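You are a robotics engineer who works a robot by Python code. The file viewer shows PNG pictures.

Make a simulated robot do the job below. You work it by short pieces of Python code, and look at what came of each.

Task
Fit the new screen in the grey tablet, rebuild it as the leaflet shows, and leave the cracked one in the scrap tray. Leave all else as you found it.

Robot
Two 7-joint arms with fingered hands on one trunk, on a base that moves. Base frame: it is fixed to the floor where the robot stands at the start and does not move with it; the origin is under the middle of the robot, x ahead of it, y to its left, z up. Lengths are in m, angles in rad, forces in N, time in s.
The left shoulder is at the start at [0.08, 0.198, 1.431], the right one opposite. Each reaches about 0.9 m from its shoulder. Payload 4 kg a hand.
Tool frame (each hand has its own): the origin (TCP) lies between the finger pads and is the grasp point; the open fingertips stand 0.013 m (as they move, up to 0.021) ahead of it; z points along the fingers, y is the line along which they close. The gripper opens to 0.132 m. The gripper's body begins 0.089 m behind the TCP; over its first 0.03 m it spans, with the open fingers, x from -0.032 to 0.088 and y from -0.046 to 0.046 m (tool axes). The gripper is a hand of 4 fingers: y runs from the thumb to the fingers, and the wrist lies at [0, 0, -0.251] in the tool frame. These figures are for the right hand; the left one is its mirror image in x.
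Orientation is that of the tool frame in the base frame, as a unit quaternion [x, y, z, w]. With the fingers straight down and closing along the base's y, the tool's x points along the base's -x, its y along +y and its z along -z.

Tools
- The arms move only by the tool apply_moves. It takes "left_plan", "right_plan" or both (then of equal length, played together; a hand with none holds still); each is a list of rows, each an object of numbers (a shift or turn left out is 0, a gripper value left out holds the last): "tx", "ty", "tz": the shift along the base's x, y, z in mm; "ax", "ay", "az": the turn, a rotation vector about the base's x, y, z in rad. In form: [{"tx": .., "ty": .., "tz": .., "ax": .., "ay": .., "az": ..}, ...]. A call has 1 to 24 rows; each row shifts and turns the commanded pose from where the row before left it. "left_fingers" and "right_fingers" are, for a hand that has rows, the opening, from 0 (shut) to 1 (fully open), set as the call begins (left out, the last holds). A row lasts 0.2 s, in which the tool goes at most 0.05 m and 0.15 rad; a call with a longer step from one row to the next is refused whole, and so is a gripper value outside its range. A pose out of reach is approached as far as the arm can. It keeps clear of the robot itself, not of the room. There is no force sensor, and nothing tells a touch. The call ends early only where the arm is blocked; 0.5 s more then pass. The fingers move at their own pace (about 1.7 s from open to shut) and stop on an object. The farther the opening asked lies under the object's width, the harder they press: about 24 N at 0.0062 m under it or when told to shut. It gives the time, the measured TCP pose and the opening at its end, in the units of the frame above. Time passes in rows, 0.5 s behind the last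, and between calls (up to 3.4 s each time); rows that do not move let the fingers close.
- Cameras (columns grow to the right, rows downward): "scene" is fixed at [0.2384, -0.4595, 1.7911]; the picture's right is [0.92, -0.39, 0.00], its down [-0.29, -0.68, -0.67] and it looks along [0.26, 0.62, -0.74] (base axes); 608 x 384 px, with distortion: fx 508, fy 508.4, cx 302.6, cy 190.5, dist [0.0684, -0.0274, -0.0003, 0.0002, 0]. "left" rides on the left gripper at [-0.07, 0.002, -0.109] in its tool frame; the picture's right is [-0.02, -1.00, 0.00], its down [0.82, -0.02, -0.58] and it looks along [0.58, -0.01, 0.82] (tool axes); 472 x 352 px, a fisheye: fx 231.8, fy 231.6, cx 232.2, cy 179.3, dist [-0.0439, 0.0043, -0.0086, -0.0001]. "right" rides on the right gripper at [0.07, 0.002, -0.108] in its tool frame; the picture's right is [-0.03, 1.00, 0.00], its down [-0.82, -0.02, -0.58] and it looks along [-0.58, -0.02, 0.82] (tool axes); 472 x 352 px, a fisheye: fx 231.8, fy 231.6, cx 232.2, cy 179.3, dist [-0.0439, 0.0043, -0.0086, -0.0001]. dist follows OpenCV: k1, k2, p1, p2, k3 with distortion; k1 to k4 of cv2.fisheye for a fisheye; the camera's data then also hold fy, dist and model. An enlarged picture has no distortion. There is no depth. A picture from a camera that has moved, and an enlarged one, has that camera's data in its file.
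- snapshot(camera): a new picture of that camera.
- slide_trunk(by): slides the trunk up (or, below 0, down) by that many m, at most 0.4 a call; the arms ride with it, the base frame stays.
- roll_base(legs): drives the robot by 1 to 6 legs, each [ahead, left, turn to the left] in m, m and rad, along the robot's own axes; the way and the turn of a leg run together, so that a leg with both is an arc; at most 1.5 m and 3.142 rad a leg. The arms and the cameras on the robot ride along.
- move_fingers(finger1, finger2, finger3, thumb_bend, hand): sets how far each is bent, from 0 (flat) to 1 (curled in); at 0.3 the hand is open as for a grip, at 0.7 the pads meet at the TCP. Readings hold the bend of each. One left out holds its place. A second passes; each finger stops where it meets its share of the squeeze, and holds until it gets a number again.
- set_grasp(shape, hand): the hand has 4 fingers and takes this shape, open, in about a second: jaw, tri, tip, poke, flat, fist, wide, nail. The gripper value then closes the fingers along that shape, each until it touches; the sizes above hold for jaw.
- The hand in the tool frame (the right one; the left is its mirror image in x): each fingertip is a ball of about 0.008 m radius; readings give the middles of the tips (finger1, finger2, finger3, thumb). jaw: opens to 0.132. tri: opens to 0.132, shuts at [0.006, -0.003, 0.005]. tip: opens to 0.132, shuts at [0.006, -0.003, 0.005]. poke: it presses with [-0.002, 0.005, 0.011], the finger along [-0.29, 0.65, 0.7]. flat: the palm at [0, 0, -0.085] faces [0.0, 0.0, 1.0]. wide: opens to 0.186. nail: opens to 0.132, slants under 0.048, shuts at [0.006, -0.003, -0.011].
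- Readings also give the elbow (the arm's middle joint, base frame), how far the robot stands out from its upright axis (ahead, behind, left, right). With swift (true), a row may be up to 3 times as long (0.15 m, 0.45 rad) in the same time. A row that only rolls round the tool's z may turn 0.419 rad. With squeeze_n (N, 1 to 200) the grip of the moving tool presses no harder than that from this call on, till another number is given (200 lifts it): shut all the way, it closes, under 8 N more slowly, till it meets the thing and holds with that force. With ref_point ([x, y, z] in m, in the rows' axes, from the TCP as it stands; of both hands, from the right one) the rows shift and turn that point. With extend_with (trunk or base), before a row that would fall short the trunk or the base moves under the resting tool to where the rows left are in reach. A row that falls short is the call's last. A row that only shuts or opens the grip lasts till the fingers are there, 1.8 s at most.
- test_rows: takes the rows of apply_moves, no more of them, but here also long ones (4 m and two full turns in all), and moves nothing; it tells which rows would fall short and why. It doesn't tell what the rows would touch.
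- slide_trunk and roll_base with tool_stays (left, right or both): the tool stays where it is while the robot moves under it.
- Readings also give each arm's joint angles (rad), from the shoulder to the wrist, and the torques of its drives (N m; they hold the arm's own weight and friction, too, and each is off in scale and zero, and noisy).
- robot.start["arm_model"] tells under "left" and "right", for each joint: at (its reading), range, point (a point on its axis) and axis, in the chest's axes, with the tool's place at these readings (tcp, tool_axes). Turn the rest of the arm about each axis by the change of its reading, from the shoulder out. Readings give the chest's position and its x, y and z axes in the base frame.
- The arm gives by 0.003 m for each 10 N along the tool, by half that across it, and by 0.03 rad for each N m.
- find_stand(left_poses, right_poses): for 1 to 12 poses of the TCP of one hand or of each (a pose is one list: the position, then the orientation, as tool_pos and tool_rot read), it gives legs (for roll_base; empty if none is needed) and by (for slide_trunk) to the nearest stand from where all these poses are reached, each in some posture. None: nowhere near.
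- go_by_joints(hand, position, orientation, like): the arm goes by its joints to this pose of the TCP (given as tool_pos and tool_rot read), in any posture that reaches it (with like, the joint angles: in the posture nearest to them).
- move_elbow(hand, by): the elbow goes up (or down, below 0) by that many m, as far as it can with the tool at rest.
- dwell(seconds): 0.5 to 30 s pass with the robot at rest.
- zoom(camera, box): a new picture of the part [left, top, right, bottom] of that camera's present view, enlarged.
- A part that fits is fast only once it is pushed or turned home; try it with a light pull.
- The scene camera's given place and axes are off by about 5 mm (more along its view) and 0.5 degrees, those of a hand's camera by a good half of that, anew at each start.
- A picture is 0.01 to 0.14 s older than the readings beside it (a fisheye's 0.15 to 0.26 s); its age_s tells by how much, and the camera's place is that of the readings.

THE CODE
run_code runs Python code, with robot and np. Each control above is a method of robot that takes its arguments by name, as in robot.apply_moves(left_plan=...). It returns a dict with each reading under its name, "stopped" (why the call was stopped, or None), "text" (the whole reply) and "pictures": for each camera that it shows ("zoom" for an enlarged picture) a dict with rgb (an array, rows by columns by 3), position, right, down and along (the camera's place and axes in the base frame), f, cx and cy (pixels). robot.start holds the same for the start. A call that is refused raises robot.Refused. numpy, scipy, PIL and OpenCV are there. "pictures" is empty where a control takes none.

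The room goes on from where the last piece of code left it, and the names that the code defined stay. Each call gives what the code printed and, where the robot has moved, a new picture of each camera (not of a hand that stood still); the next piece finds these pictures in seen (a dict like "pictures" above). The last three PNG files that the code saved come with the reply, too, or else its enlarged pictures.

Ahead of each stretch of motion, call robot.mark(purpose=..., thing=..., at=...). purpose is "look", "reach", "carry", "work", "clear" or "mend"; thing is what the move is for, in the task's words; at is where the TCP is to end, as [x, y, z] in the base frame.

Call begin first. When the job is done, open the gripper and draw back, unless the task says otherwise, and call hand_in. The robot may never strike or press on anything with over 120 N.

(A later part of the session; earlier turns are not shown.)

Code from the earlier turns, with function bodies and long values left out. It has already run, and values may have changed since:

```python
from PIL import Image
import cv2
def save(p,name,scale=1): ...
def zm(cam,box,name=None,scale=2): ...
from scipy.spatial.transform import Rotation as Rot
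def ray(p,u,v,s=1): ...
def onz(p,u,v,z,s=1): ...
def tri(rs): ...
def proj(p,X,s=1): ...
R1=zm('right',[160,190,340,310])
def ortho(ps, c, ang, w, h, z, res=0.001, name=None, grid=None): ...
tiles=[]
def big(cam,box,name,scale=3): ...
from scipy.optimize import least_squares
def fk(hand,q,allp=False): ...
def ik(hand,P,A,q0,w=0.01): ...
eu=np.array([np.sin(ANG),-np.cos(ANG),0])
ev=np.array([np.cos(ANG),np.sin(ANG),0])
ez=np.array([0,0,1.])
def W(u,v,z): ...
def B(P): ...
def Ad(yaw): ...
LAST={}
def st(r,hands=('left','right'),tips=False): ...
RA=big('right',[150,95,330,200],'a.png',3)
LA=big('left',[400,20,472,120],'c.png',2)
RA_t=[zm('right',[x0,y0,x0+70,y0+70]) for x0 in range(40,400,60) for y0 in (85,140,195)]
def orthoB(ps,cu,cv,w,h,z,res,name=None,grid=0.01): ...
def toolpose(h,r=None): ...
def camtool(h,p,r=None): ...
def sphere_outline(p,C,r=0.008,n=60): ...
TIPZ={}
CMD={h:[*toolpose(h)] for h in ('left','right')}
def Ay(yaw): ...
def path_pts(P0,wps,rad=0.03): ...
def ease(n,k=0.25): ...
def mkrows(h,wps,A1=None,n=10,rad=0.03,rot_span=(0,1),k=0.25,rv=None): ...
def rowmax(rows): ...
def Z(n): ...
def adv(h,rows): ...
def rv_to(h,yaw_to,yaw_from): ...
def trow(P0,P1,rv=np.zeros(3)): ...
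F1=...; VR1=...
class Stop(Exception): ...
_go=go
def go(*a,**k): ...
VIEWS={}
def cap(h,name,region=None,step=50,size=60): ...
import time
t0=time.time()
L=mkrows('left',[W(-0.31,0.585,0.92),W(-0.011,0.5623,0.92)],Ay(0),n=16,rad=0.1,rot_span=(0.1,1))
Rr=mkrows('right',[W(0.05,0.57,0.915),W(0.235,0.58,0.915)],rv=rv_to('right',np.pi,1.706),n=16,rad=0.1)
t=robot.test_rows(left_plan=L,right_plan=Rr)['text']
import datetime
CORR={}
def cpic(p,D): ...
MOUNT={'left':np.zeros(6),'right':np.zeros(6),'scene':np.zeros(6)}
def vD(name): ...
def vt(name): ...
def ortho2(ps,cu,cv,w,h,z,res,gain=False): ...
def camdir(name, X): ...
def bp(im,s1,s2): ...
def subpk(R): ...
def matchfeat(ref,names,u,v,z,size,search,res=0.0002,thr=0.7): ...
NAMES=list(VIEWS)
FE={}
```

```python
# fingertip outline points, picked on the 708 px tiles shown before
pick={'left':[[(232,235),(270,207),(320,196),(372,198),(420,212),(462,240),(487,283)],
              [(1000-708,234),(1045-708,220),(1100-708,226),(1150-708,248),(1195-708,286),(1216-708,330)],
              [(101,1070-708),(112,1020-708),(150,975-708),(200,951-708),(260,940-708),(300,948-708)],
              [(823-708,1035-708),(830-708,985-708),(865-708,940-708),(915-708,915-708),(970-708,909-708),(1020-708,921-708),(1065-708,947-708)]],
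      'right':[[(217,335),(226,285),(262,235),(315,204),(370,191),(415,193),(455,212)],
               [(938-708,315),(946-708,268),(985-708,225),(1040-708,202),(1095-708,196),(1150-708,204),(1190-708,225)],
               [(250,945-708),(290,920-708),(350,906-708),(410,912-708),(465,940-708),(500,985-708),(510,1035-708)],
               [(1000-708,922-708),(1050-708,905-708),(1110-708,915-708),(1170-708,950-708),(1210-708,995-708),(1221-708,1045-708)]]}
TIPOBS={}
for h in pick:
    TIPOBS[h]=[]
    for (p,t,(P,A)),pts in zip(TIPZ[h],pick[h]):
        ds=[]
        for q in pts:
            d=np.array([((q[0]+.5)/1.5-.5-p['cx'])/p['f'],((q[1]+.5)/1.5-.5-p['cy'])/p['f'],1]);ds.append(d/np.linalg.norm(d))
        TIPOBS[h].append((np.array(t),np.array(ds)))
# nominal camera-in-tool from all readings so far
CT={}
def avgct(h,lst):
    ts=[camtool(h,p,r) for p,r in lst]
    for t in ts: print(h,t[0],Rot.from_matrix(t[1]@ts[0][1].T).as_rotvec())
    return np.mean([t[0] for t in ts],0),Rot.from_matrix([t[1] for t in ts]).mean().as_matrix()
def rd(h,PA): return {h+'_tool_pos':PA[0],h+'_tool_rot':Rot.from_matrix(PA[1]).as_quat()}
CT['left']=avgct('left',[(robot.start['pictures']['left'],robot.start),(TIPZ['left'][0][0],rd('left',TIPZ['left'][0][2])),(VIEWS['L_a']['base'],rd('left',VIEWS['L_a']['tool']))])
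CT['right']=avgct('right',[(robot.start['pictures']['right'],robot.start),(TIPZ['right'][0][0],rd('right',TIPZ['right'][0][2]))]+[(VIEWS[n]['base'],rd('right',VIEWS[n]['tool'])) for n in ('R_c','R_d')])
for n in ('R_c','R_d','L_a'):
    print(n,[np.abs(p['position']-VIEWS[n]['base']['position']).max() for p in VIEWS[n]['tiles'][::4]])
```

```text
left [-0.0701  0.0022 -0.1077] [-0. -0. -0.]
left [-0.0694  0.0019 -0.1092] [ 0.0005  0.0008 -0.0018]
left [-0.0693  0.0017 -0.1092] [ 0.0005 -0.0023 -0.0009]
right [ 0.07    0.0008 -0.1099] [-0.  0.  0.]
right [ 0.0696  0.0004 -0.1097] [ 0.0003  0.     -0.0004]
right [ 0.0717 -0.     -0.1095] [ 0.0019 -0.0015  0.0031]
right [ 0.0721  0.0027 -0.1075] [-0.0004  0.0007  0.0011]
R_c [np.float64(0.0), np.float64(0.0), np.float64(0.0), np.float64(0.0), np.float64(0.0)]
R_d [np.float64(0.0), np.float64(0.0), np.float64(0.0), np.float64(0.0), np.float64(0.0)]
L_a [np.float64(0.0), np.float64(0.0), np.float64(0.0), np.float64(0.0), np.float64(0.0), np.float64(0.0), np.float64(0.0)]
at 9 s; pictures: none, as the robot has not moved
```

```python
CT['right']=(np.array([0.0703,0.0016,-0.1084]),CT['right'][1]); CT['left']=(np.array([-0.0697,0.0019,-0.1088]),CT['left'][1])
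VIEWS['R_0']['tool']=toolpose('right',robot.start); VIEWS['R_a']['tool']=TIPZ['right'][0][2]; VIEWS['L_0']['tool']=TIPZ['left'][0][2]
def campose(name,D):
    p=VIEWS[name]['tiles'][0]; Rc=np.stack([p['right'],p['down'],p['along']],1); U,_,Vt=np.linalg.svd(Rc);Rc=U@Vt
    return p['position']+Rc@D[3:6],Rc@Rot.from_rotvec(D[:3]).as_matrix()
def mountpose(h,M=None):
    M=MOUNT[h] if M is None else M
    t,R=CT[h]; return t+R@M[3:6],R@Rot.from_rotvec(M[:3]).as_matrix()
PLZ={}
def BA(names,verbose=True,sig=0.0006):
    fes=[k for k,f in FE.items() if sum(n in names for n in f['obs'])>=2]
    pls=sorted({FE[k]['pl'] for k in fes if FE[k]['pl']})
    hs=['left','right','scene']; vn=[n for n in names if VIEWS[n]['h']!='scene']
    x0=np.r_[np.concatenate([MOUNT[h] for h in hs]),0.0085,np.concatenate([CORR.get(n,np.zeros(6)) for n in vn]),[PLZ.get(p,np.mean([FE[k]['X'][2] for k in fes if FE[k]['pl']==p])) for p in pls],np.concatenate([FE[k]['X'] for k in fes])]
    def un(x):
        M={h:x[6*i:6*i+6] for i,h in enumerate(hs)};rb=x[18];o=19
        C={n:x[o+6*i:o+6*i+6] for i,n in enumerate(vn)};o+=6*len(vn)
        Pz=dict(zip(pls,x[o:o+len(pls)]));o+=len(pls)
        return M,rb,C,Pz,x[o:].reshape(-1,3)
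    ob={n:([i for i,k in enumerate(fes) if n in FE[k]['obs']],np.array([FE[k]['obs'][n] for k in fes if n in FE[k]['obs']]).reshape(-1,3)) for n in names}
    def f(x,det=False):
        M,rb,C,Pz,X=un(x); r=[];D={}
        for h in hs: r.append(M[h]/np.r_[[0.005]*3,[0.003]*3]/(1.8 if h=='scene' else 1))
        r.append([(rb-0.0085)/0.0007])
        for n in names:
            h=VIEWS[n]['h'];c=C.get(n,np.zeros(6)); o,R=campose(n,M[h]+c)
            if h!='scene':
                t,Rm=mountpose(h,M[h]); At=R@Rm.T; Pt=o-At@t
                o0,R0=campose(n,M[h]); A0=R0@Rm.T; P0=o0-A0@t
                r.append((Pt-P0)/0.0007); r.append(c[:3]/0.0013)
                if VIEWS[n].get('tool') is not None:
                    P,A=VIEWS[n]['tool']; r.append((Pt-P)/0.0006); r.append(Rot.from_matrix(At@A.T).as_rotvec()/0.0013)
            idx,ds=ob[n]
            if len(idx):
                d=(X[idx]-o)@R; L=np.linalg.norm(d,axis=1,keepdims=True); e=(d/L-ds)
                s=sig if h!='scene' else 0.00015
                r.append((e/s).ravel()); D[n]=np.linalg.norm(e*L,axis=1)*1000
        r.append([(X[i,2]-Pz[FE[k]['pl']])/0.0002 for i,k in enumerate(fes) if FE[k]['pl']])
        for h in TIPOBS:
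            t,R=mountpose(h,M[h]); ee=[]
            for c,ds in TIPOBS[h]:
                c=(c-t)@R; e=np.linalg.norm(np.cross(ds,c),axis=1)-rb; r.append(e/0.0008); ee.append(np.round(e*1000,1))
            D['tip'+h]=ee
        return D if det else np.concatenate([np.ravel(a) for a in r])
    s=least_squares(f,x0,x_scale=0.001,loss='soft_l1',f_scale=2.0)
    M,rb,C,Pz,X=un(s.x); MOUNT.update(M);CORR.update(C);PLZ.update(Pz)
    for k,x in zip(fes,X): FE[k]['X']=x
    if verbose:
        print('cost',s.cost,'rb',rb,'planes',Pz)
        for h in hs: print(h,M[h]*1000)
        for n in vn: print(n,np.round(C[n]*1000,1))
        for k,v in f(s.x,True).items(): print(k,np.round(v,2) if not k.startswith('tip') else v)
for k in FE: FE[k]['obs'].pop('L_0',None)
BA([n for n in NAMES if n!='L_0'])
for k in FE: print(k,B(FE[k]['X']))
```

```text
cost 32.730373691360576 rb 0.008804442110997108 planes {'cover': np.float64(0.8360612927486715), 'scr': np.float64(0.8117422277837057)}
left [ 7.3268  3.4216 -4.1658  2.9128  3.0258 -2.2831]
right [ 4.6793 -1.9137  3.6324 -1.668   3.3177  4.5158]
scene [-0.06    4.1257  3.2647  1.2603 -1.8677  6.6631]
R_a [-0.3 -0.7  0.8 -0.  -1.5 -0.6]
R_b [-0.1  0.8 -0.9  0.3  0.3 -0.1]
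R_c [ 0.4  0.9 -0.2  1.8  0.8  1.4]
L_a [-0.7 -0.1 -0.1 -0.3 -0.5 -0.2]
R_d [-0.1 -0.1 -0.1 -0.9  1.4  0.9]
R_0 [ 0.1 -0.6  0.2  0.4 -0.8  0.7]
R_a [0.08 0.27 0.09 0.04 0.05 0.07 0.19]
R_b [0.09 0.06 0.03 0.05 0.08 0.03 0.11]
S0 [0.07 0.06 0.   0.06 0.05 0.04 0.01]
R_c [0.11 0.04 0.02 0.04 0.14 0.03 0.18]
L_a [0.03 0.01 0.05 0.06]
R_d [0.05 0.17 0.18]
R_0 [0.12 0.06]
tipleft [array([ 0.3,  0.3, -0.1, -0.3, -0.2, -0.1, -0.2]), array([ 0.1,  0.4,  0.4,  0.2,  0.1, -0.2]), array([-0.4,  0.1,  0.3,  0.2,  0.2,  0.1]), array([-0.2,  0. ,  0. , -0.2, -0.2, -0.3, -0.2])]
tipright [array([-0.4,  0.2,  0.5,  0.4,  0.3,  0.2, -0.3]), array([-0.2,  0.1, -0. , -0.4, -0.4, -0.3, -0.2]), array([-0. , -0. , -0.1, -0.1, -0. , -0.1, -0.2]), array([-0.1,  0.5,  0.5,  0.3,  0.2, -0.4])]
cam [0.0784 0.605  0.836 ]
gr [0.0776 0.528  0.8361]
lab [-0.0062  0.7283  0.8117]
yel [-0.0881  0.7434  0.8118]
fx [-0.056   0.7848  0.8117]
fy [-0.0957  0.7789  0.8117]
sc1 [-0.1388  0.8115  0.8118]
at 9 s; pictures: none, as the robot has not moved
```

```python
def show(name,cu,cv,w,h,z,res,fn,grid=0.01,gam=1.0,lines=(),pts=()):
    ps=vt(name) if isinstance(name,str) else name
    im,_=ortho2(ps,cu,cv,w,h,z,res); 
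    if gam!=1: im=(255*(im/255.)**gam).astype(np.uint8)
    im=im.copy();H,Wd=im.shape[:2]
    tx=lambda u:(u-cu)/res+Wd/2-.5; ty=lambda v:-(v-cv)/res+H/2-.5
    if grid:
        for k in range(int(np.ceil((cu-w/2)/grid)),int((cu+w/2)//grid)+1):
            x=int(round(tx(k*grid))); cv2.line(im,(x,0),(x,8),(255,255,0),1); cv2.putText(im,'%g'%round(k*grid*1000,1),(x-12,20),0,0.35,(255,255,0),1)
        for k in range(int(np.ceil((cv-h/2)/grid)),int((cv+h/2)//grid)+1):
            y=int(round(ty(k*grid))); cv2.line(im,(0,y),(8,y),(255,255,0),1); cv2.putText(im,'%g'%round(k*grid*1000,1),(10,y+4),0,0.35,(255,255,0),1)
    for ln in lines:
        q=np.array([[tx(a[0]),ty(a[1])] for a in ln]); cv2.polylines(im,[np.round(q*16).astype(np.int32)],False,(255,0,255),1,cv2.LINE_AA,4)
    for a in pts: cv2.drawMarker(im,(int(round(tx(a[0]))),int(round(ty(a[1])))),(255,0,0),cv2.MARKER_CROSS,10,1)
    if fn: Image.fromarray(im).save(fn)
    return im
def edge(ps,a,b,z,half=0.004,res=0.00005,n=12,sign=0,ch=None):
    # edge points near the segment a-b (u,v) on plane z
    a=np.array(a);b=np.array(b);d=(b-a)/np.linalg.norm(b-a);nr=np.array([-d[1],d[0]]);out=[]
    L=np.linalg.norm(b-a)
    for t in (np.arange(n)+.5)/n:
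        c=a+(b-a)*t; s=np.arange(-half,half,res); l=np.linspace(-L/n/2,L/n/2,9)
        uv=c+s[:,None,None]*nr+l[None,:,None]*d; P=(uv[...,:1]*eu+uv[...,1:]*ev+z*ez).reshape(-1,3)
        bs=None
        for p in ps:
            q=proj(p,P);hh,ww=p['rgb'].shape[:2]; sc=min(q[:,0].min(),q[:,1].min(),ww-1-q[:,0].max(),hh-1-q[:,1].max())
            if ((P[0]-p['position'])@p['along'])>0 and sc>1 and (bs is None or sc>bs[0]): bs=(sc,p,q)
        if bs is None: continue
        q=bs[2].reshape(len(s),9,2).astype(np.float32)
        im=cv2.remap(bs[1]['rgb'].astype(np.float32),q[...,0],q[...,1],cv2.INTER_CUBIC).mean(1)
        from scipy.ndimage import gaussian_filter1d as gf
        g=gf(im,0.00012/res,axis=0,order=1)
        m=np.linalg.norm(g,axis=1) if ch is None else g@np.array(ch)
        i=np.argmax(m[3:-3])+3; out.append(c+s[i]*nr)
    return np.array(out)
for n in ('L_a','R_c','R_a','R_d'):
    ps=vt(n);z=PLZ['cover']
    e=[edge(ps,(-0.09,0.623),(0.08,0.623),z,ch=[-1,0,0]),edge(ps,(-0.09,0.509),(0.08,0.509),z,ch=[1,0,0]),edge(ps,(-0.107,0.52),(-0.107,0.61),z),edge(ps,(0.093,0.52),(0.093,0.61),z)]
    print(n,'far',np.polyfit(e[0][:,0],e[0][:,1],1),'near',np.polyfit(e[1][:,0],e[1][:,1],1),'left',np.median(e[2][:,0]),'right',np.median(e[3][:,0]))
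show('L_a',-0.007,0.565,0.26,0.16,PLZ['cover'],0.0002,'a.png');
p=zm('right',[195,205,300,250]);save(p,'b.png',3); RS=cpic(p,vD('R_d'))
```

```text
L_a far [-0.0016  0.6237] near [-0.0046  0.509 ] left -0.10862499999999997 right 0.09305000000000002
R_c far [-0.0065  0.6233] near [-0.0048  0.5089] left -0.10999999999999996 right 0.095725
R_a far [-0.0059  0.6233] near [-0.0033  0.5055] left -0.10949999999999996 right 0.09570000000000001
R_d far [-0.0034  0.6241] near [-0.0044  0.5089] left -0.10879999999999997 right 0.09290000000000002
at 9 s; pictures: a.png, b.png
```

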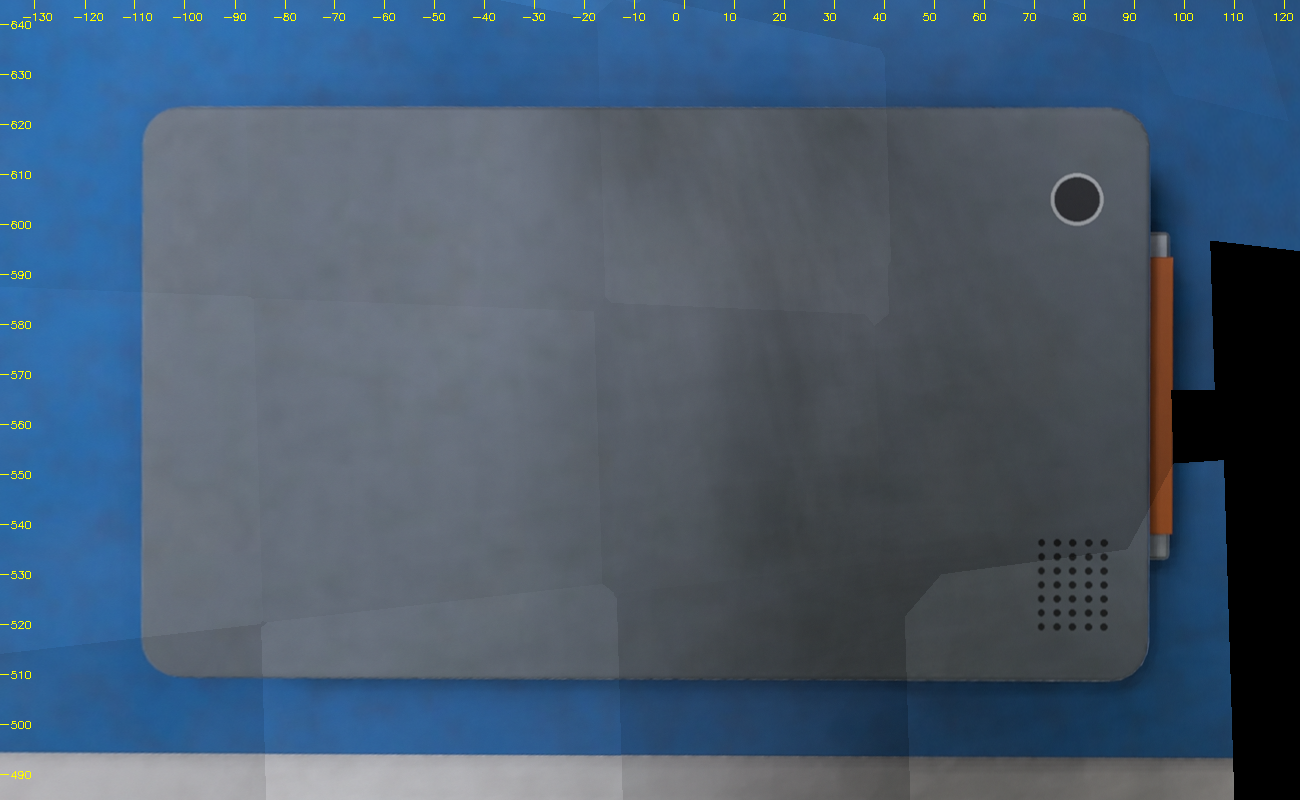

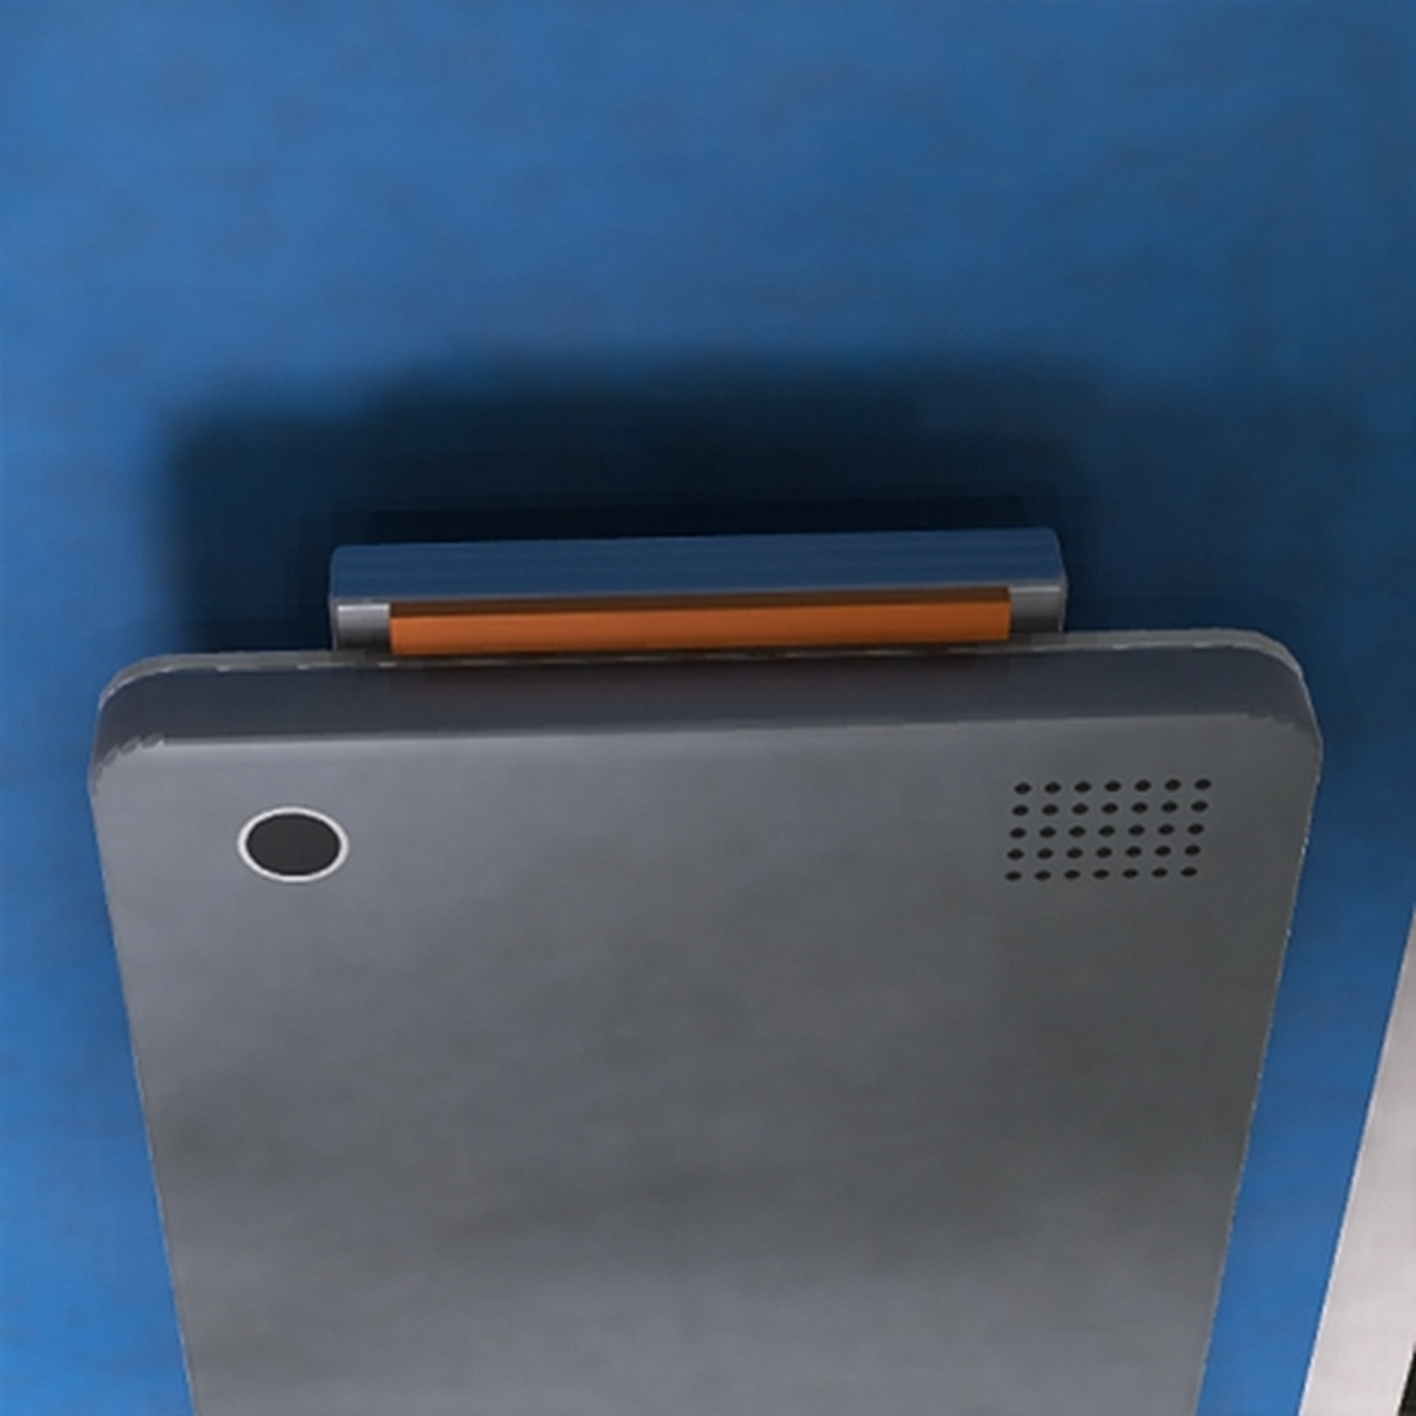

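```python
def onu(p,x,y,u,s=1):
    o,d=ray(p,x,y,s); return B(o+d*(u-o@eu)/(d@eu))
def onv(p,x,y,v,s=1):
    o,d=ray(p,x,y,s); return B(o+d*(v-o@ev)/(d@ev))
print([onu(RS,250,y,0.093,3) for y in (740,672,655)])
def truetool(name):
    h=VIEWS[name]['h'];o,R=campose(name,vD(name));t,Rm=mountpose(h);A=R@Rm.T;return o-A@t,A
def ypr(A): return np.round(np.r_[np.arctan2(A[:,1]@ev*1+0,1)*0+np.arctan2(-(A[:,1]@eu),A[:,1]@ev),B(A[:,2])[:2]],4)
for n in ('L_a','R_d'):
    P,A=truetool(n); print(n,B(P),ypr(A),'cmd',B(VIEWS[n]['cmd'][0]))
P,A=truetool('L_a'); CMD['left']=[P,A]
P,A=truetool('R_d'); CMD['right']=[P,A]
COV=dict(u=-0.0078,v=0.5664,z=PLZ['cover'],yaw=-0.0045)
L=mkrows('left',[W(COV['u'],COV['v'],0.88),W(COV['u'],COV['v'],0.8412)],Ay(COV['yaw']),n=7,rot_span=(0,0.6))
r=go(L,tips=True)
p=zm('right',[185,195,310,285]);save(p,'b.png',3)
```

```text
[array([0.093 , 0.6081, 0.8358]), array([0.093 , 0.6086, 0.8274]), array([0.093 , 0.6087, 0.8252])]
L_a [-0.01    0.5615  0.9198] [ 0.0008 -0.0005 -0.0012] cmd [-0.011   0.5623  0.92  ]
R_d [0.2351 0.5786 0.9149] [ 3.135  -0.007  -0.0033] cmd [0.235 0.58  0.915]
t 11.1 stopped None
left uvz [-0.0083  0.565   0.8403] yaw 0.0007 zaxis [-0.0023 -0.0038 -1.    ] w 0.1318 q [-0.54 -0.24  0.7   1.36  0.82 -2.28  1.36]
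   tips [[-0.0181, 0.0741, 0.0053], [0.018, 0.0743, 0.0047], [0.0175, -0.0742, 0.0049], [-0.0188, -0.0738, 0.0045]] tq [-0.38, 8.27, 10.45, 6.97, -0.08, -0.09, 0.0]
   cmd [-0.0078  0.5664  0.8412] meas-cmd mm [-0.5 -1.4 -0.9] rot [-0.0038  0.0023  0.0052]
at 11 s; pictures: scene, left, b.png
```

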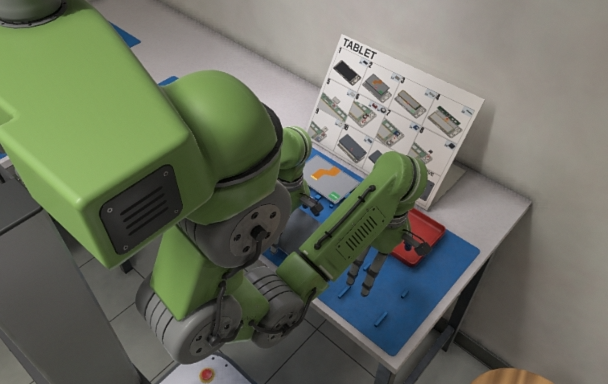

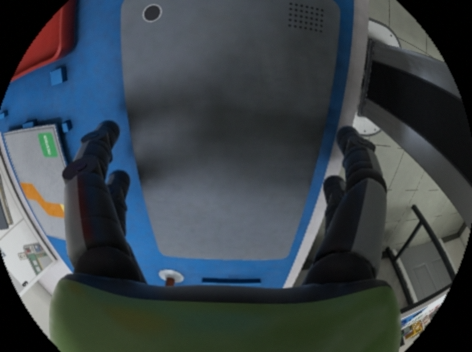

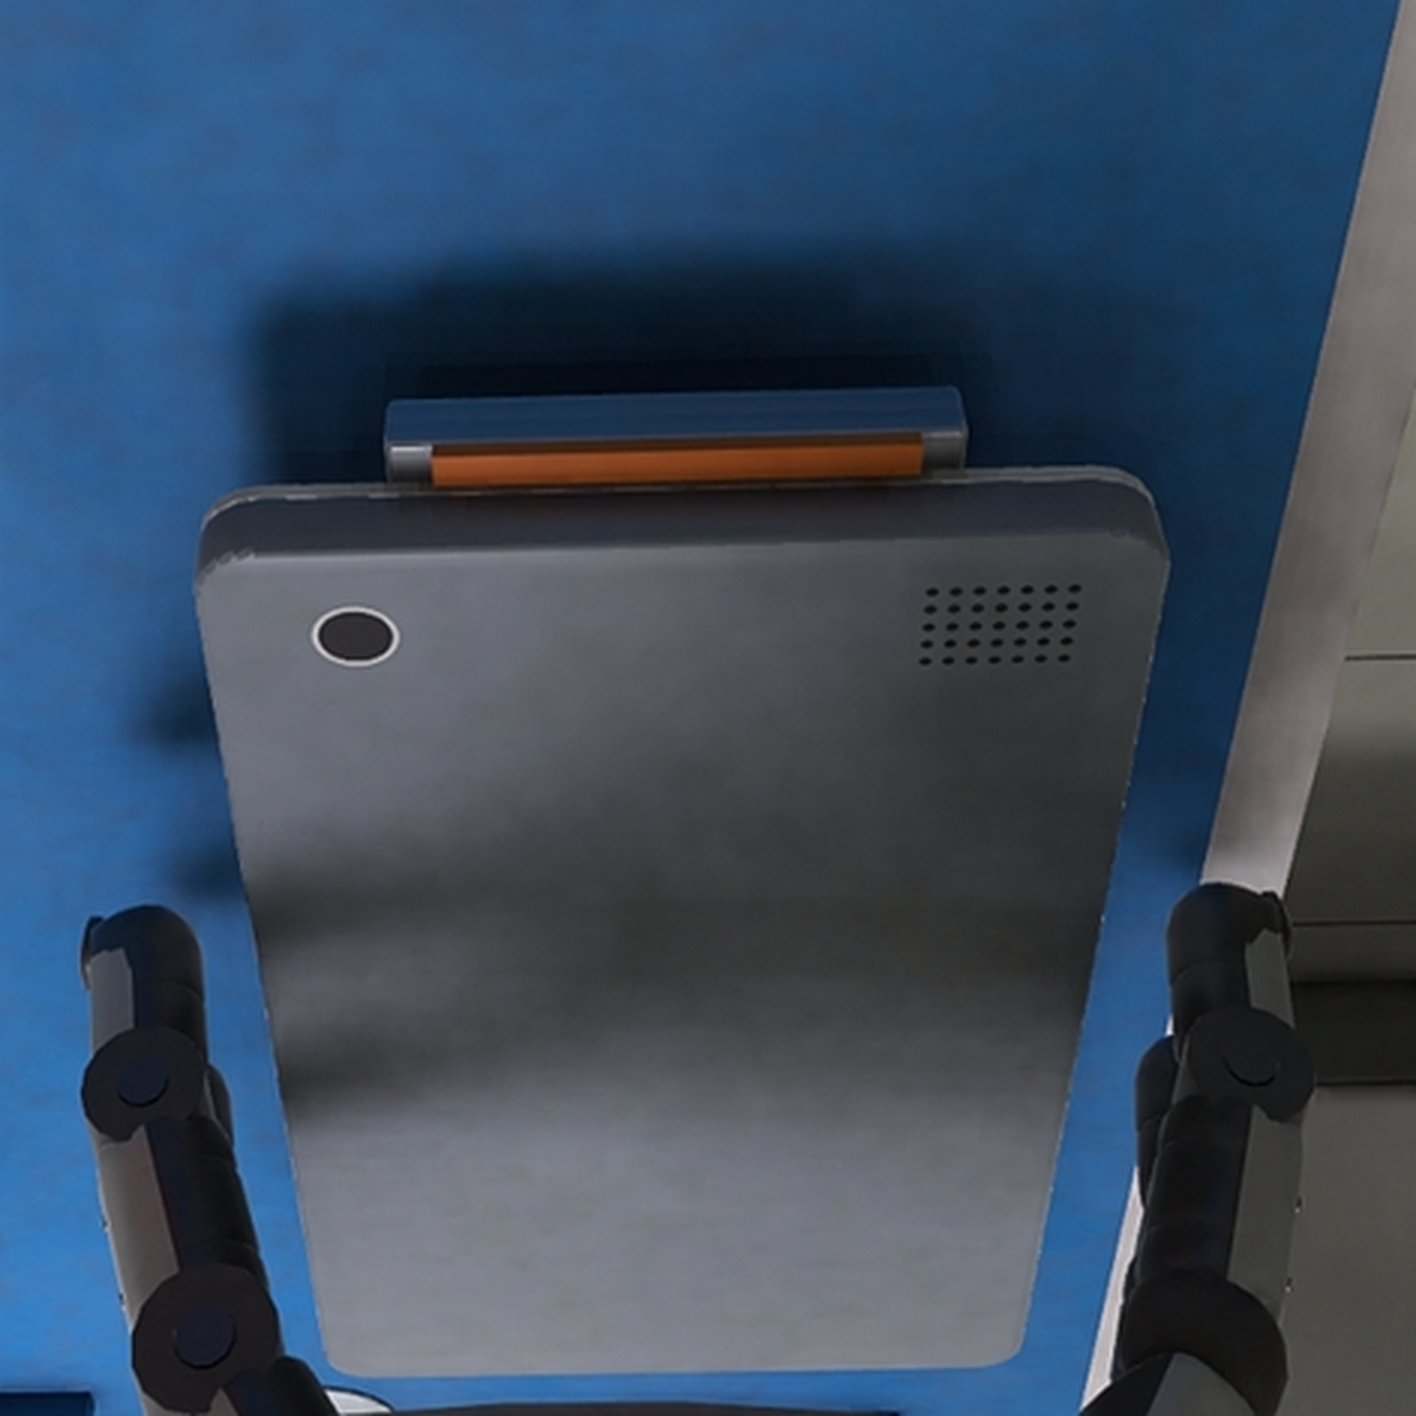

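```python
cap('left','L_b',(20,0,350,280),step=65,size=75)
def addobs(name,fes,ref=None,search=0.006,thr=0.75):
    for k in fes:
        f=FE[k]; u,v,z=B(f['X']); rf=ref or f['ref']
        # anchor: where the reference view's own observation meets the plane z
        o,R=campose(rf,vD(rf)); d=R@f['obs'][rf]; X=o+d*(z-o[2])/d[2]; u,v,_=B(X)
        ob,i=matchfeat(rf,[name],u,v,z,f['sz'],search,thr=thr); print(k,i)
        if name in ob: f['obs'][name]=ob[name]
for k,sz in dict(cam=0.014,gr=0.022,lab=0.028,yel=0.03,fx=0.02,fy=0.016,sc1=0.01).items(): FE[k]['sz']=sz;FE[k]['ref']='R_a'
addobs('L_b',FE)
ACT=[n for n in VIEWS if n!='L_0']
BA(ACT)
P,A=truetool('L_b');print(B(P),ypr(A))
p=cpic(zm('right',[185,235,310,285]),vD('R_d')); im=np.array(Image.fromarray(p['rgb']).resize((1416,1416),Image.LANCZOS))
for t in LAST['left_fingertips']:
    for q in proj(p,sphere_outline(p,P+A@np.array(t)),3): cv2.circle(im,(int(q[0]),int(q[1])),1,(255,0,0),-1)
Image.fromarray(im[400:1100]).save('a.png')
```

```text
cam {'L_b': (0.99, np.float32(-0.4), np.float32(0.6))}
gr {'L_b': (0.97, np.float32(-0.4), np.float32(0.3))}
lab {'L_b': (0.96, np.float32(-0.5), np.float32(0.4))}
yel {'L_b': (0.56, np.float32(0.2), np.float32(-0.1))}
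fx {'L_b': (0.96, np.float32(-0.4), np.float32(-0.1))}
fy {'L_b': (0.9, np.float32(0.4), np.float32(-0.6))}
sc1 {'L_b': (0.95, np.float32(0.4), np.float32(-0.8))}
cost 37.07692867911087 rb 0.008864008708627075 planes {'cover': np.float64(0.8355494351020678), 'scr': np.float64(0.8109669250584113)}
left [ 4.5092  3.911  -3.7734  2.7883  2.5839 -2.4491]
right [ 5.5791 -1.7576  3.6659 -1.6784  3.3278  4.6482]
scene [ 0.159   4.3249  3.06    0.9644 -1.3193  6.8236]
R_a [-0.3 -0.6  0.8  0.  -1.4 -0.7]
R_b [-0.2  0.9 -0.9  0.4  0.3 -0.1]
R_c [ 0.5  1.  -0.2  1.9  0.7  1.4]
L_a [-0.6  0.2  0.  -0.4 -0.7  0. ]
R_d [-0.  -0.2 -0.1 -1.   1.3  0.9]
R_0 [ 0.1 -0.6  0.2  0.4 -0.8  0.7]
L_b [-0.9 -0.3  0.7  0.6 -0.4 -0. ]
R_a [0.08 0.26 0.1  0.04 0.09 0.11 0.17]
R_b [0.11 0.07 0.06 0.05 0.14 0.02 0.1 ]
S0 [0.09 0.06 0.01 0.05 0.05 0.04 0.03]
R_c [0.09 0.04 0.02 0.05 0.18 0.08 0.19]
L_a [0.03 0.01 0.05 0.13]
R_d [0.08 0.2  0.16]
R_0 [0.11 0.04]
L_b [0.01 0.01 0.05 0.08 0.13 0.06]
tipleft [array([ 0.3,  0.3, -0. , -0.3, -0.3, -0.2, -0.3]), array([ 0.2,  0.5,  0.4,  0.3,  0.1, -0.3]), array([-0.4,  0.1,  0.3,  0.2,  0.3,  0.1]), array([-0.3, -0. , -0.1, -0.2, -0.3, -0.3, -0.2])]
tipright [array([-0.4,  0.2,  0.5,  0.5,  0.3,  0.2, -0.4]), array([-0.2,  0.1,  0. , -0.3, -0.4, -0.2, -0.2]), array([-0. , -0. , -0.1,  0. ,  0.1,  0. , -0.2]), array([-0.1,  0.5,  0.5,  0.3,  0.2, -0.4])]
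[-0.0085  0.5654  0.8414] [ 0.0013 -0.0018 -0.0032]
at 11 s; pictures: a.png
```

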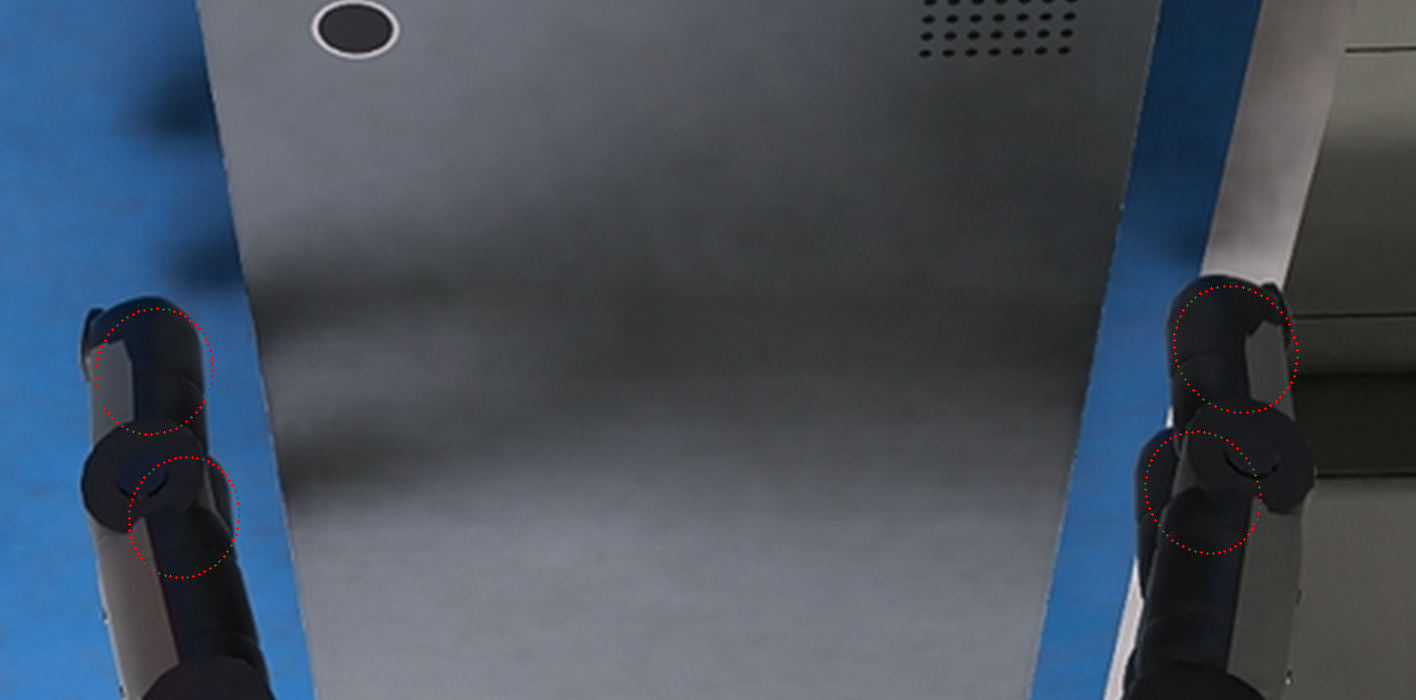

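```python
r=go(Z(1),left_fingers=0.0,squeeze_n=24,tips=True)
cap('left','L_c',(90,0,360,70),step=60,size=70)
robot.mark(purpose='work',thing='back cover of the grey tablet',at=list(W(COV['u'],COV['v'],0.849)))
r=go([dict(tz=2.0)]*4,tips=True)
p=zm('right',[185,195,310,285]);save(p,'b.png',3)
```

```text
t 12.6 stopped None
left uvz [-0.0083  0.5651  0.8407] yaw 0.0007 zaxis [-0.0017 -0.0011 -1.    ] w 0.1139 q [-0.54 -0.24  0.7   1.36  0.82 -2.28  1.36]
   tips [[-0.0182, 0.0634, 0.0065], [0.0172, 0.0642, 0.0062], [0.0182, -0.0621, 0.0065], [-0.0189, -0.0622, 0.0055]] tq [-0.04, 7.98, 10.12, 6.75, -0.07, -0.1, 0.03]
   cmd [-0.0078  0.5664  0.8412] meas-cmd mm [-0.5 -1.3 -0.5] rot [-0.0011  0.0017  0.0052]
t 13.9 stopped None
left uvz [-0.0081  0.5672  0.8492] yaw 0.0007 zaxis [-0.0017 -0.0011 -1.    ] w 0.111 q [-0.54 -0.25  0.72  1.36  0.84 -2.31  1.38]
   tips [[-0.0182, 0.0634, 0.0065], [0.0172, 0.0642, 0.0062], [0.0182, -0.0621, 0.0065], [-0.0179, -0.0614, 0.006]] tq [0.08, 9.17, 10.35, 6.59, 0.05, -0.23, 0.06]
   cmd [-0.0078  0.5664  0.8492] meas-cmd mm [-0.3  0.8  0. ] rot [-0.0011  0.0017  0.0052]
at 14 s; pictures: scene, left, b.png
```

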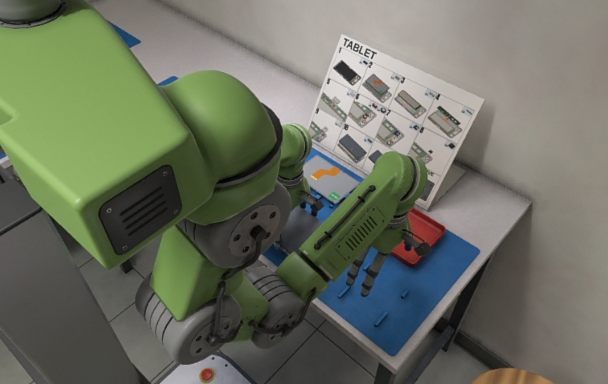

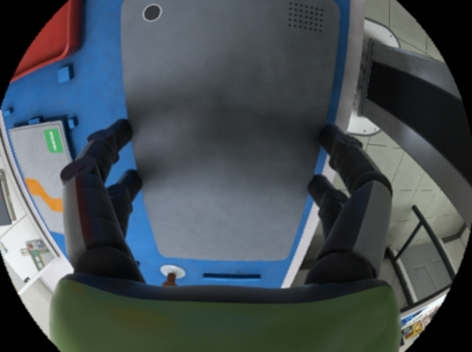

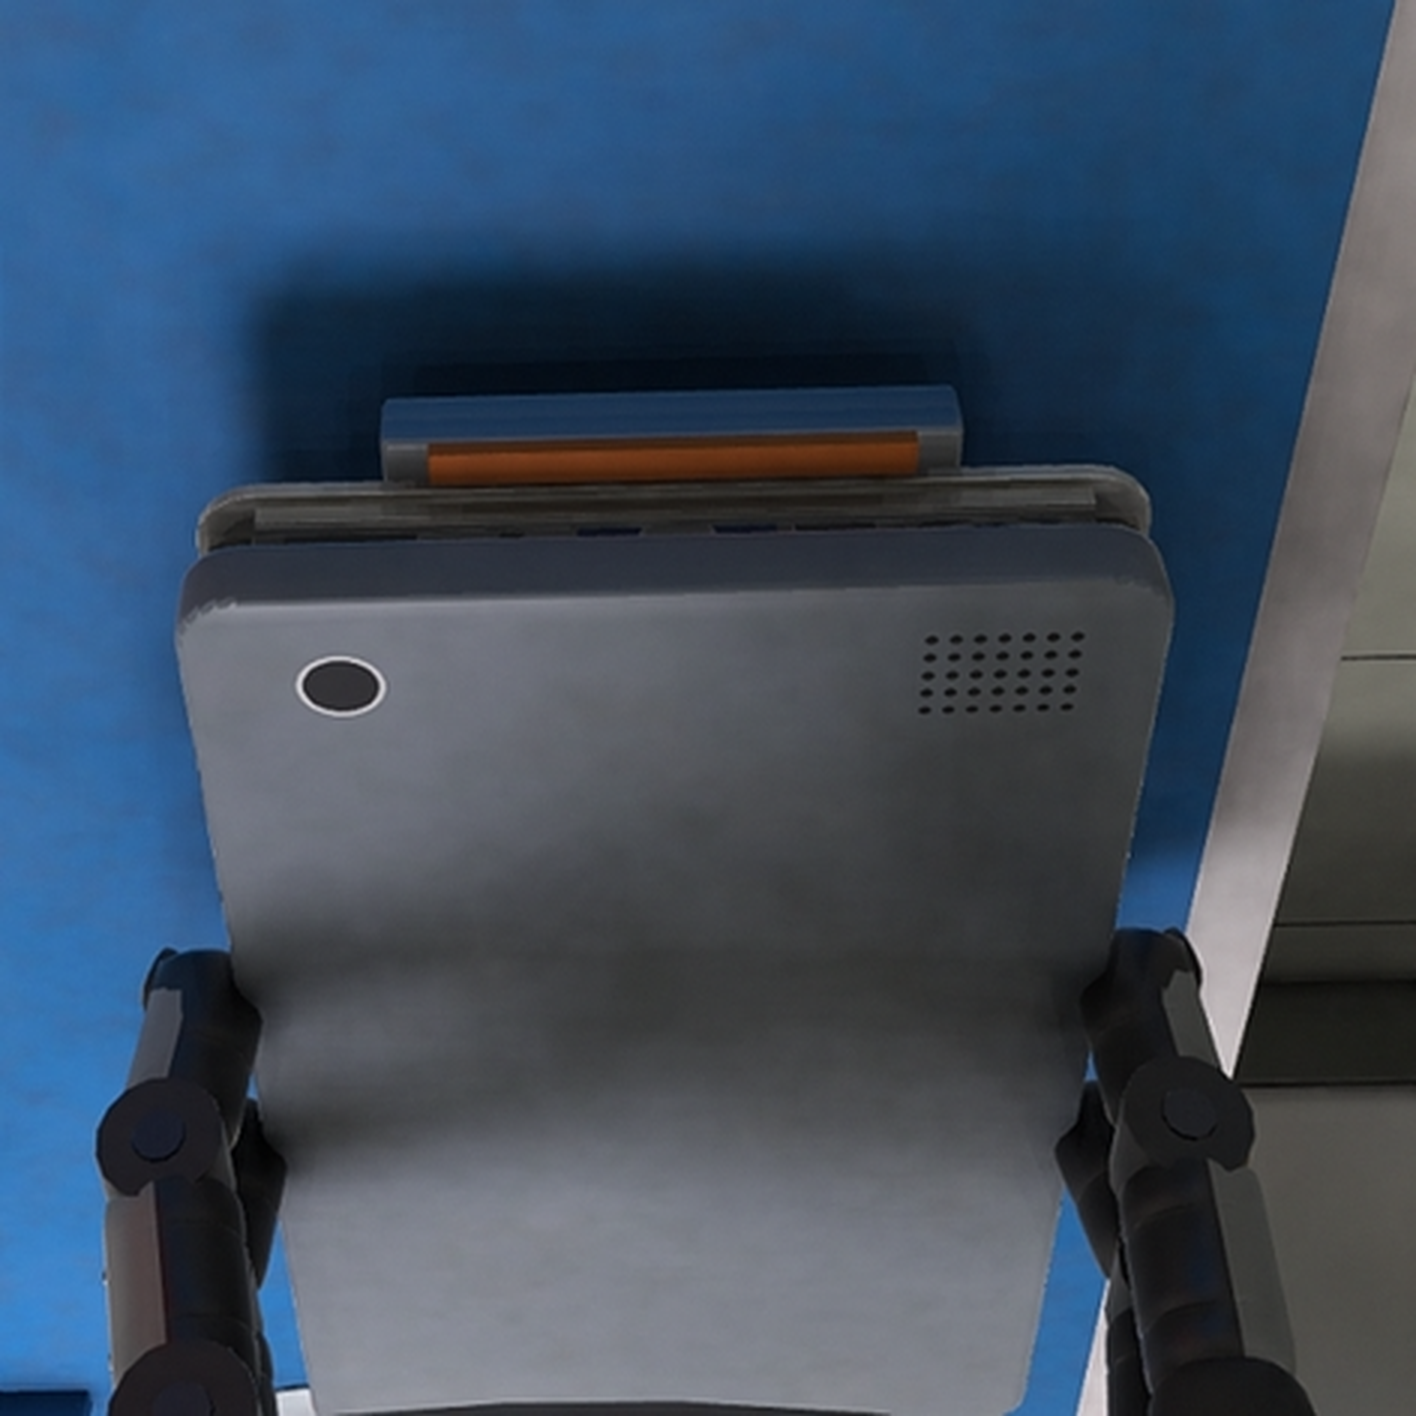

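```python
for z in (0.807,):
    a=show('S0',-0.25,0.73,0.2,0.16,z,0.00028,None); b=show('R_a',-0.25,0.73,0.2,0.16,z,0.00028,None)
    c=show('L_a',-0.25,0.68,0.2,0.16,z,0.00028,None); d=show('R_c',-0.25,0.73,0.2,0.16,z,0.00028,None)
    Image.fromarray(np.vstack([np.hstack([a,b]),np.hstack([c,d])])).save('a.png')
    a=show('S0',0.24,0.565,0.16,0.16,z,0.00025,None); b=show('R_d',0.24,0.565,0.16,0.16,z,0.00025,None)
    c=show('R_0',0.24,0.565,0.16,0.16,z,0.00025,None); d=show('R_c',0.24,0.565,0.16,0.16,z,0.00025,None)
    Image.fromarray(np.vstack([np.hstack([a,b]),np.hstack([c,d])])).save('b.png')
```

```text
at 14 s; pictures: a.png, b.png
```

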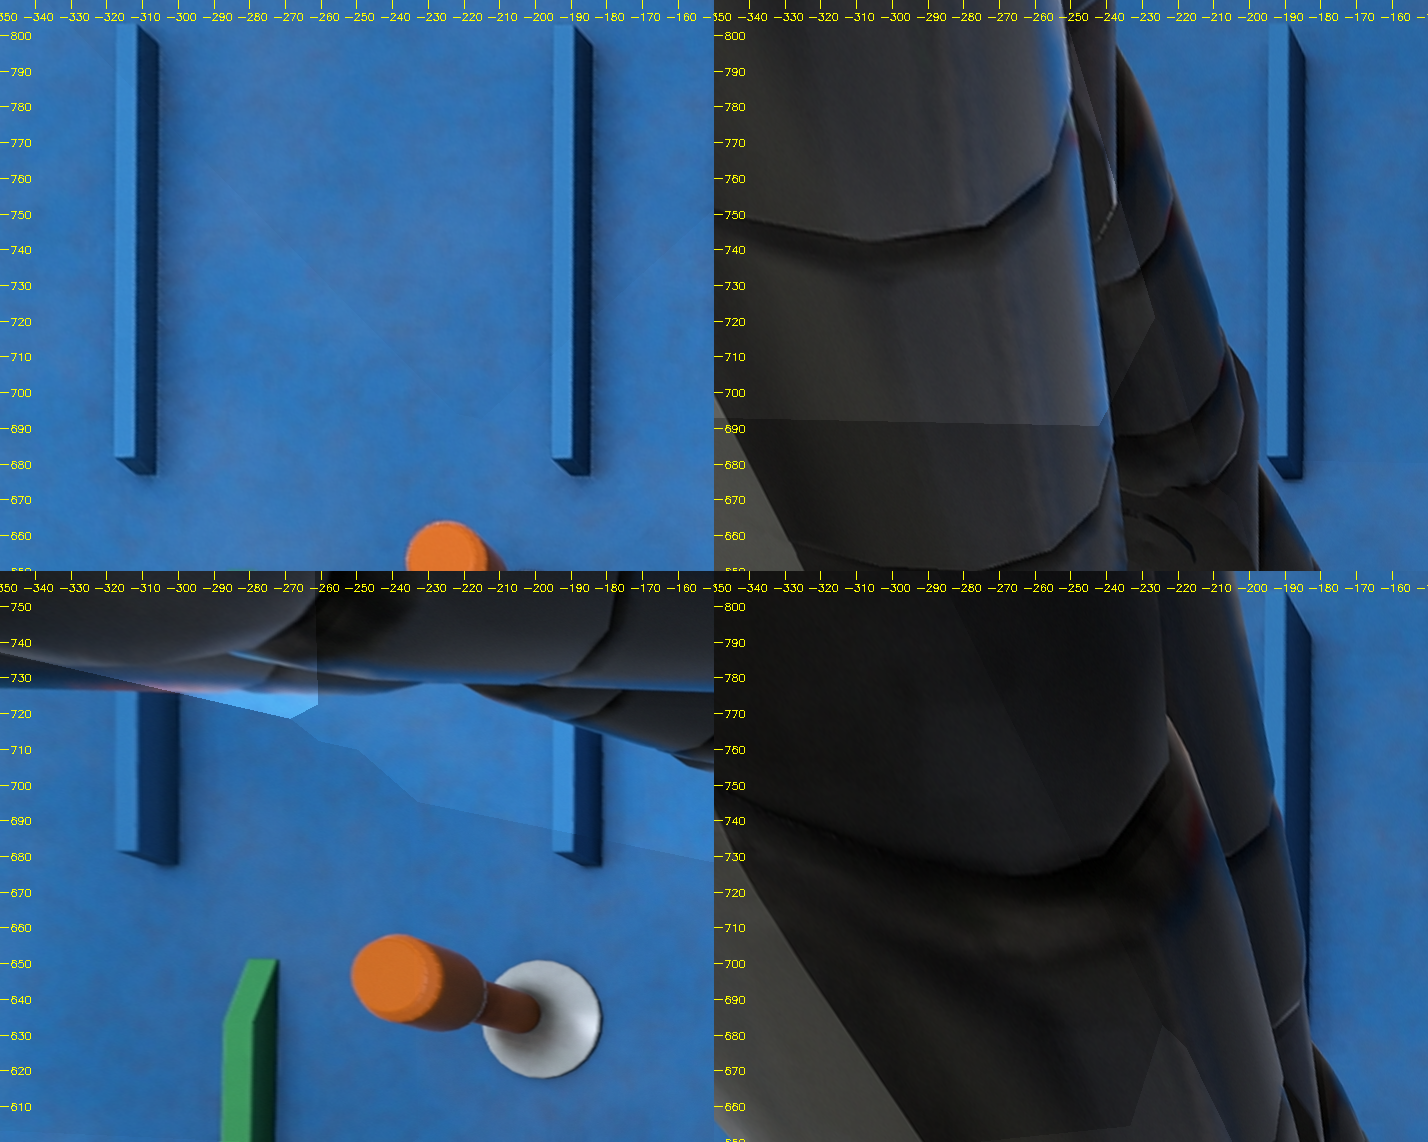

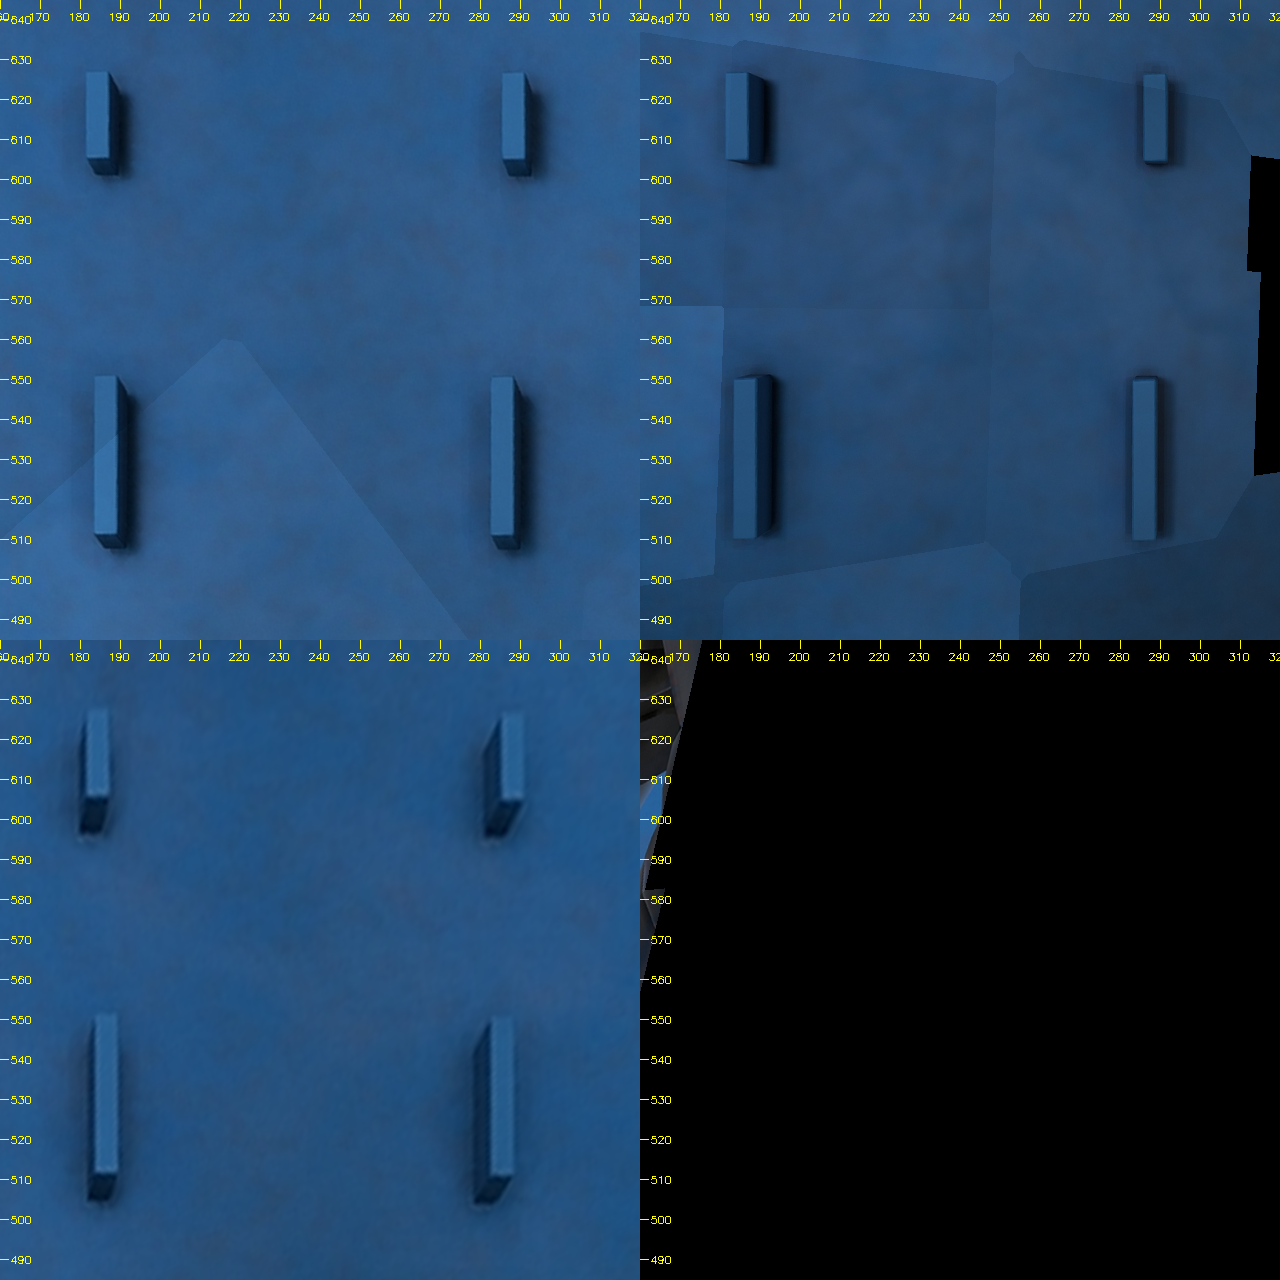

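```python
tgt=W(-0.2537,0.7412,0.8212)
robot.mark(purpose='carry',thing='back cover of the grey tablet',at=list(tgt))
P0=B(CMD['left'][0])
L=mkrows('left',[W(P0[0],P0[1],0.895),W(-0.2537,0.7412,0.895),W(-0.2537,0.7412,0.8252)],n=20,rad=0.035)
L+= [dict(tz=-2.0)]*2
print(rowmax(L)); t=robot.test_rows(left_plan=L)['text'];print(t)
if 'every row' in t:
    r=go(L,tips=True)
    p=zm('right',[185,195,310,285]);save(p,'b.png',3)
    p=zm('left',[90,0,380,270]);save(p,'a.png',2)
```

```text
(np.float64(24.596206470676442), np.float64(0.0))
every row is in reach
left fingertips at the last pose, as now bent (base frame): [[0.632, 0.553, 0.815], [0.616, 0.586, 0.815], [0.502, 0.533, 0.815], [0.518, 0.501, 0.815]]
t 18.6 stopped None
left uvz [-0.2555  0.7431  0.8217] yaw -0.002 zaxis [-0.0028  0.0006 -1.    ] w 0.111 q [ 0.11  0.33  0.37  0.95  0.67 -2.02  0.56]
   tips [[-0.0181, 0.0633, 0.0052], [0.0172, 0.0642, 0.0062], [0.0182, -0.0621, 0.0065], [-0.0179, -0.0614, 0.006]] tq [-0.76, 13.09, 9.37, 5.17, 0.24, 0.19, 0.03]
   cmd [-0.2537  0.7412  0.8212] meas-cmd mm [-1.8  1.9  0.5] rot [0.0006 0.0028 0.0025]
at 19 s; pictures: scene, left, b.png, a.png
```

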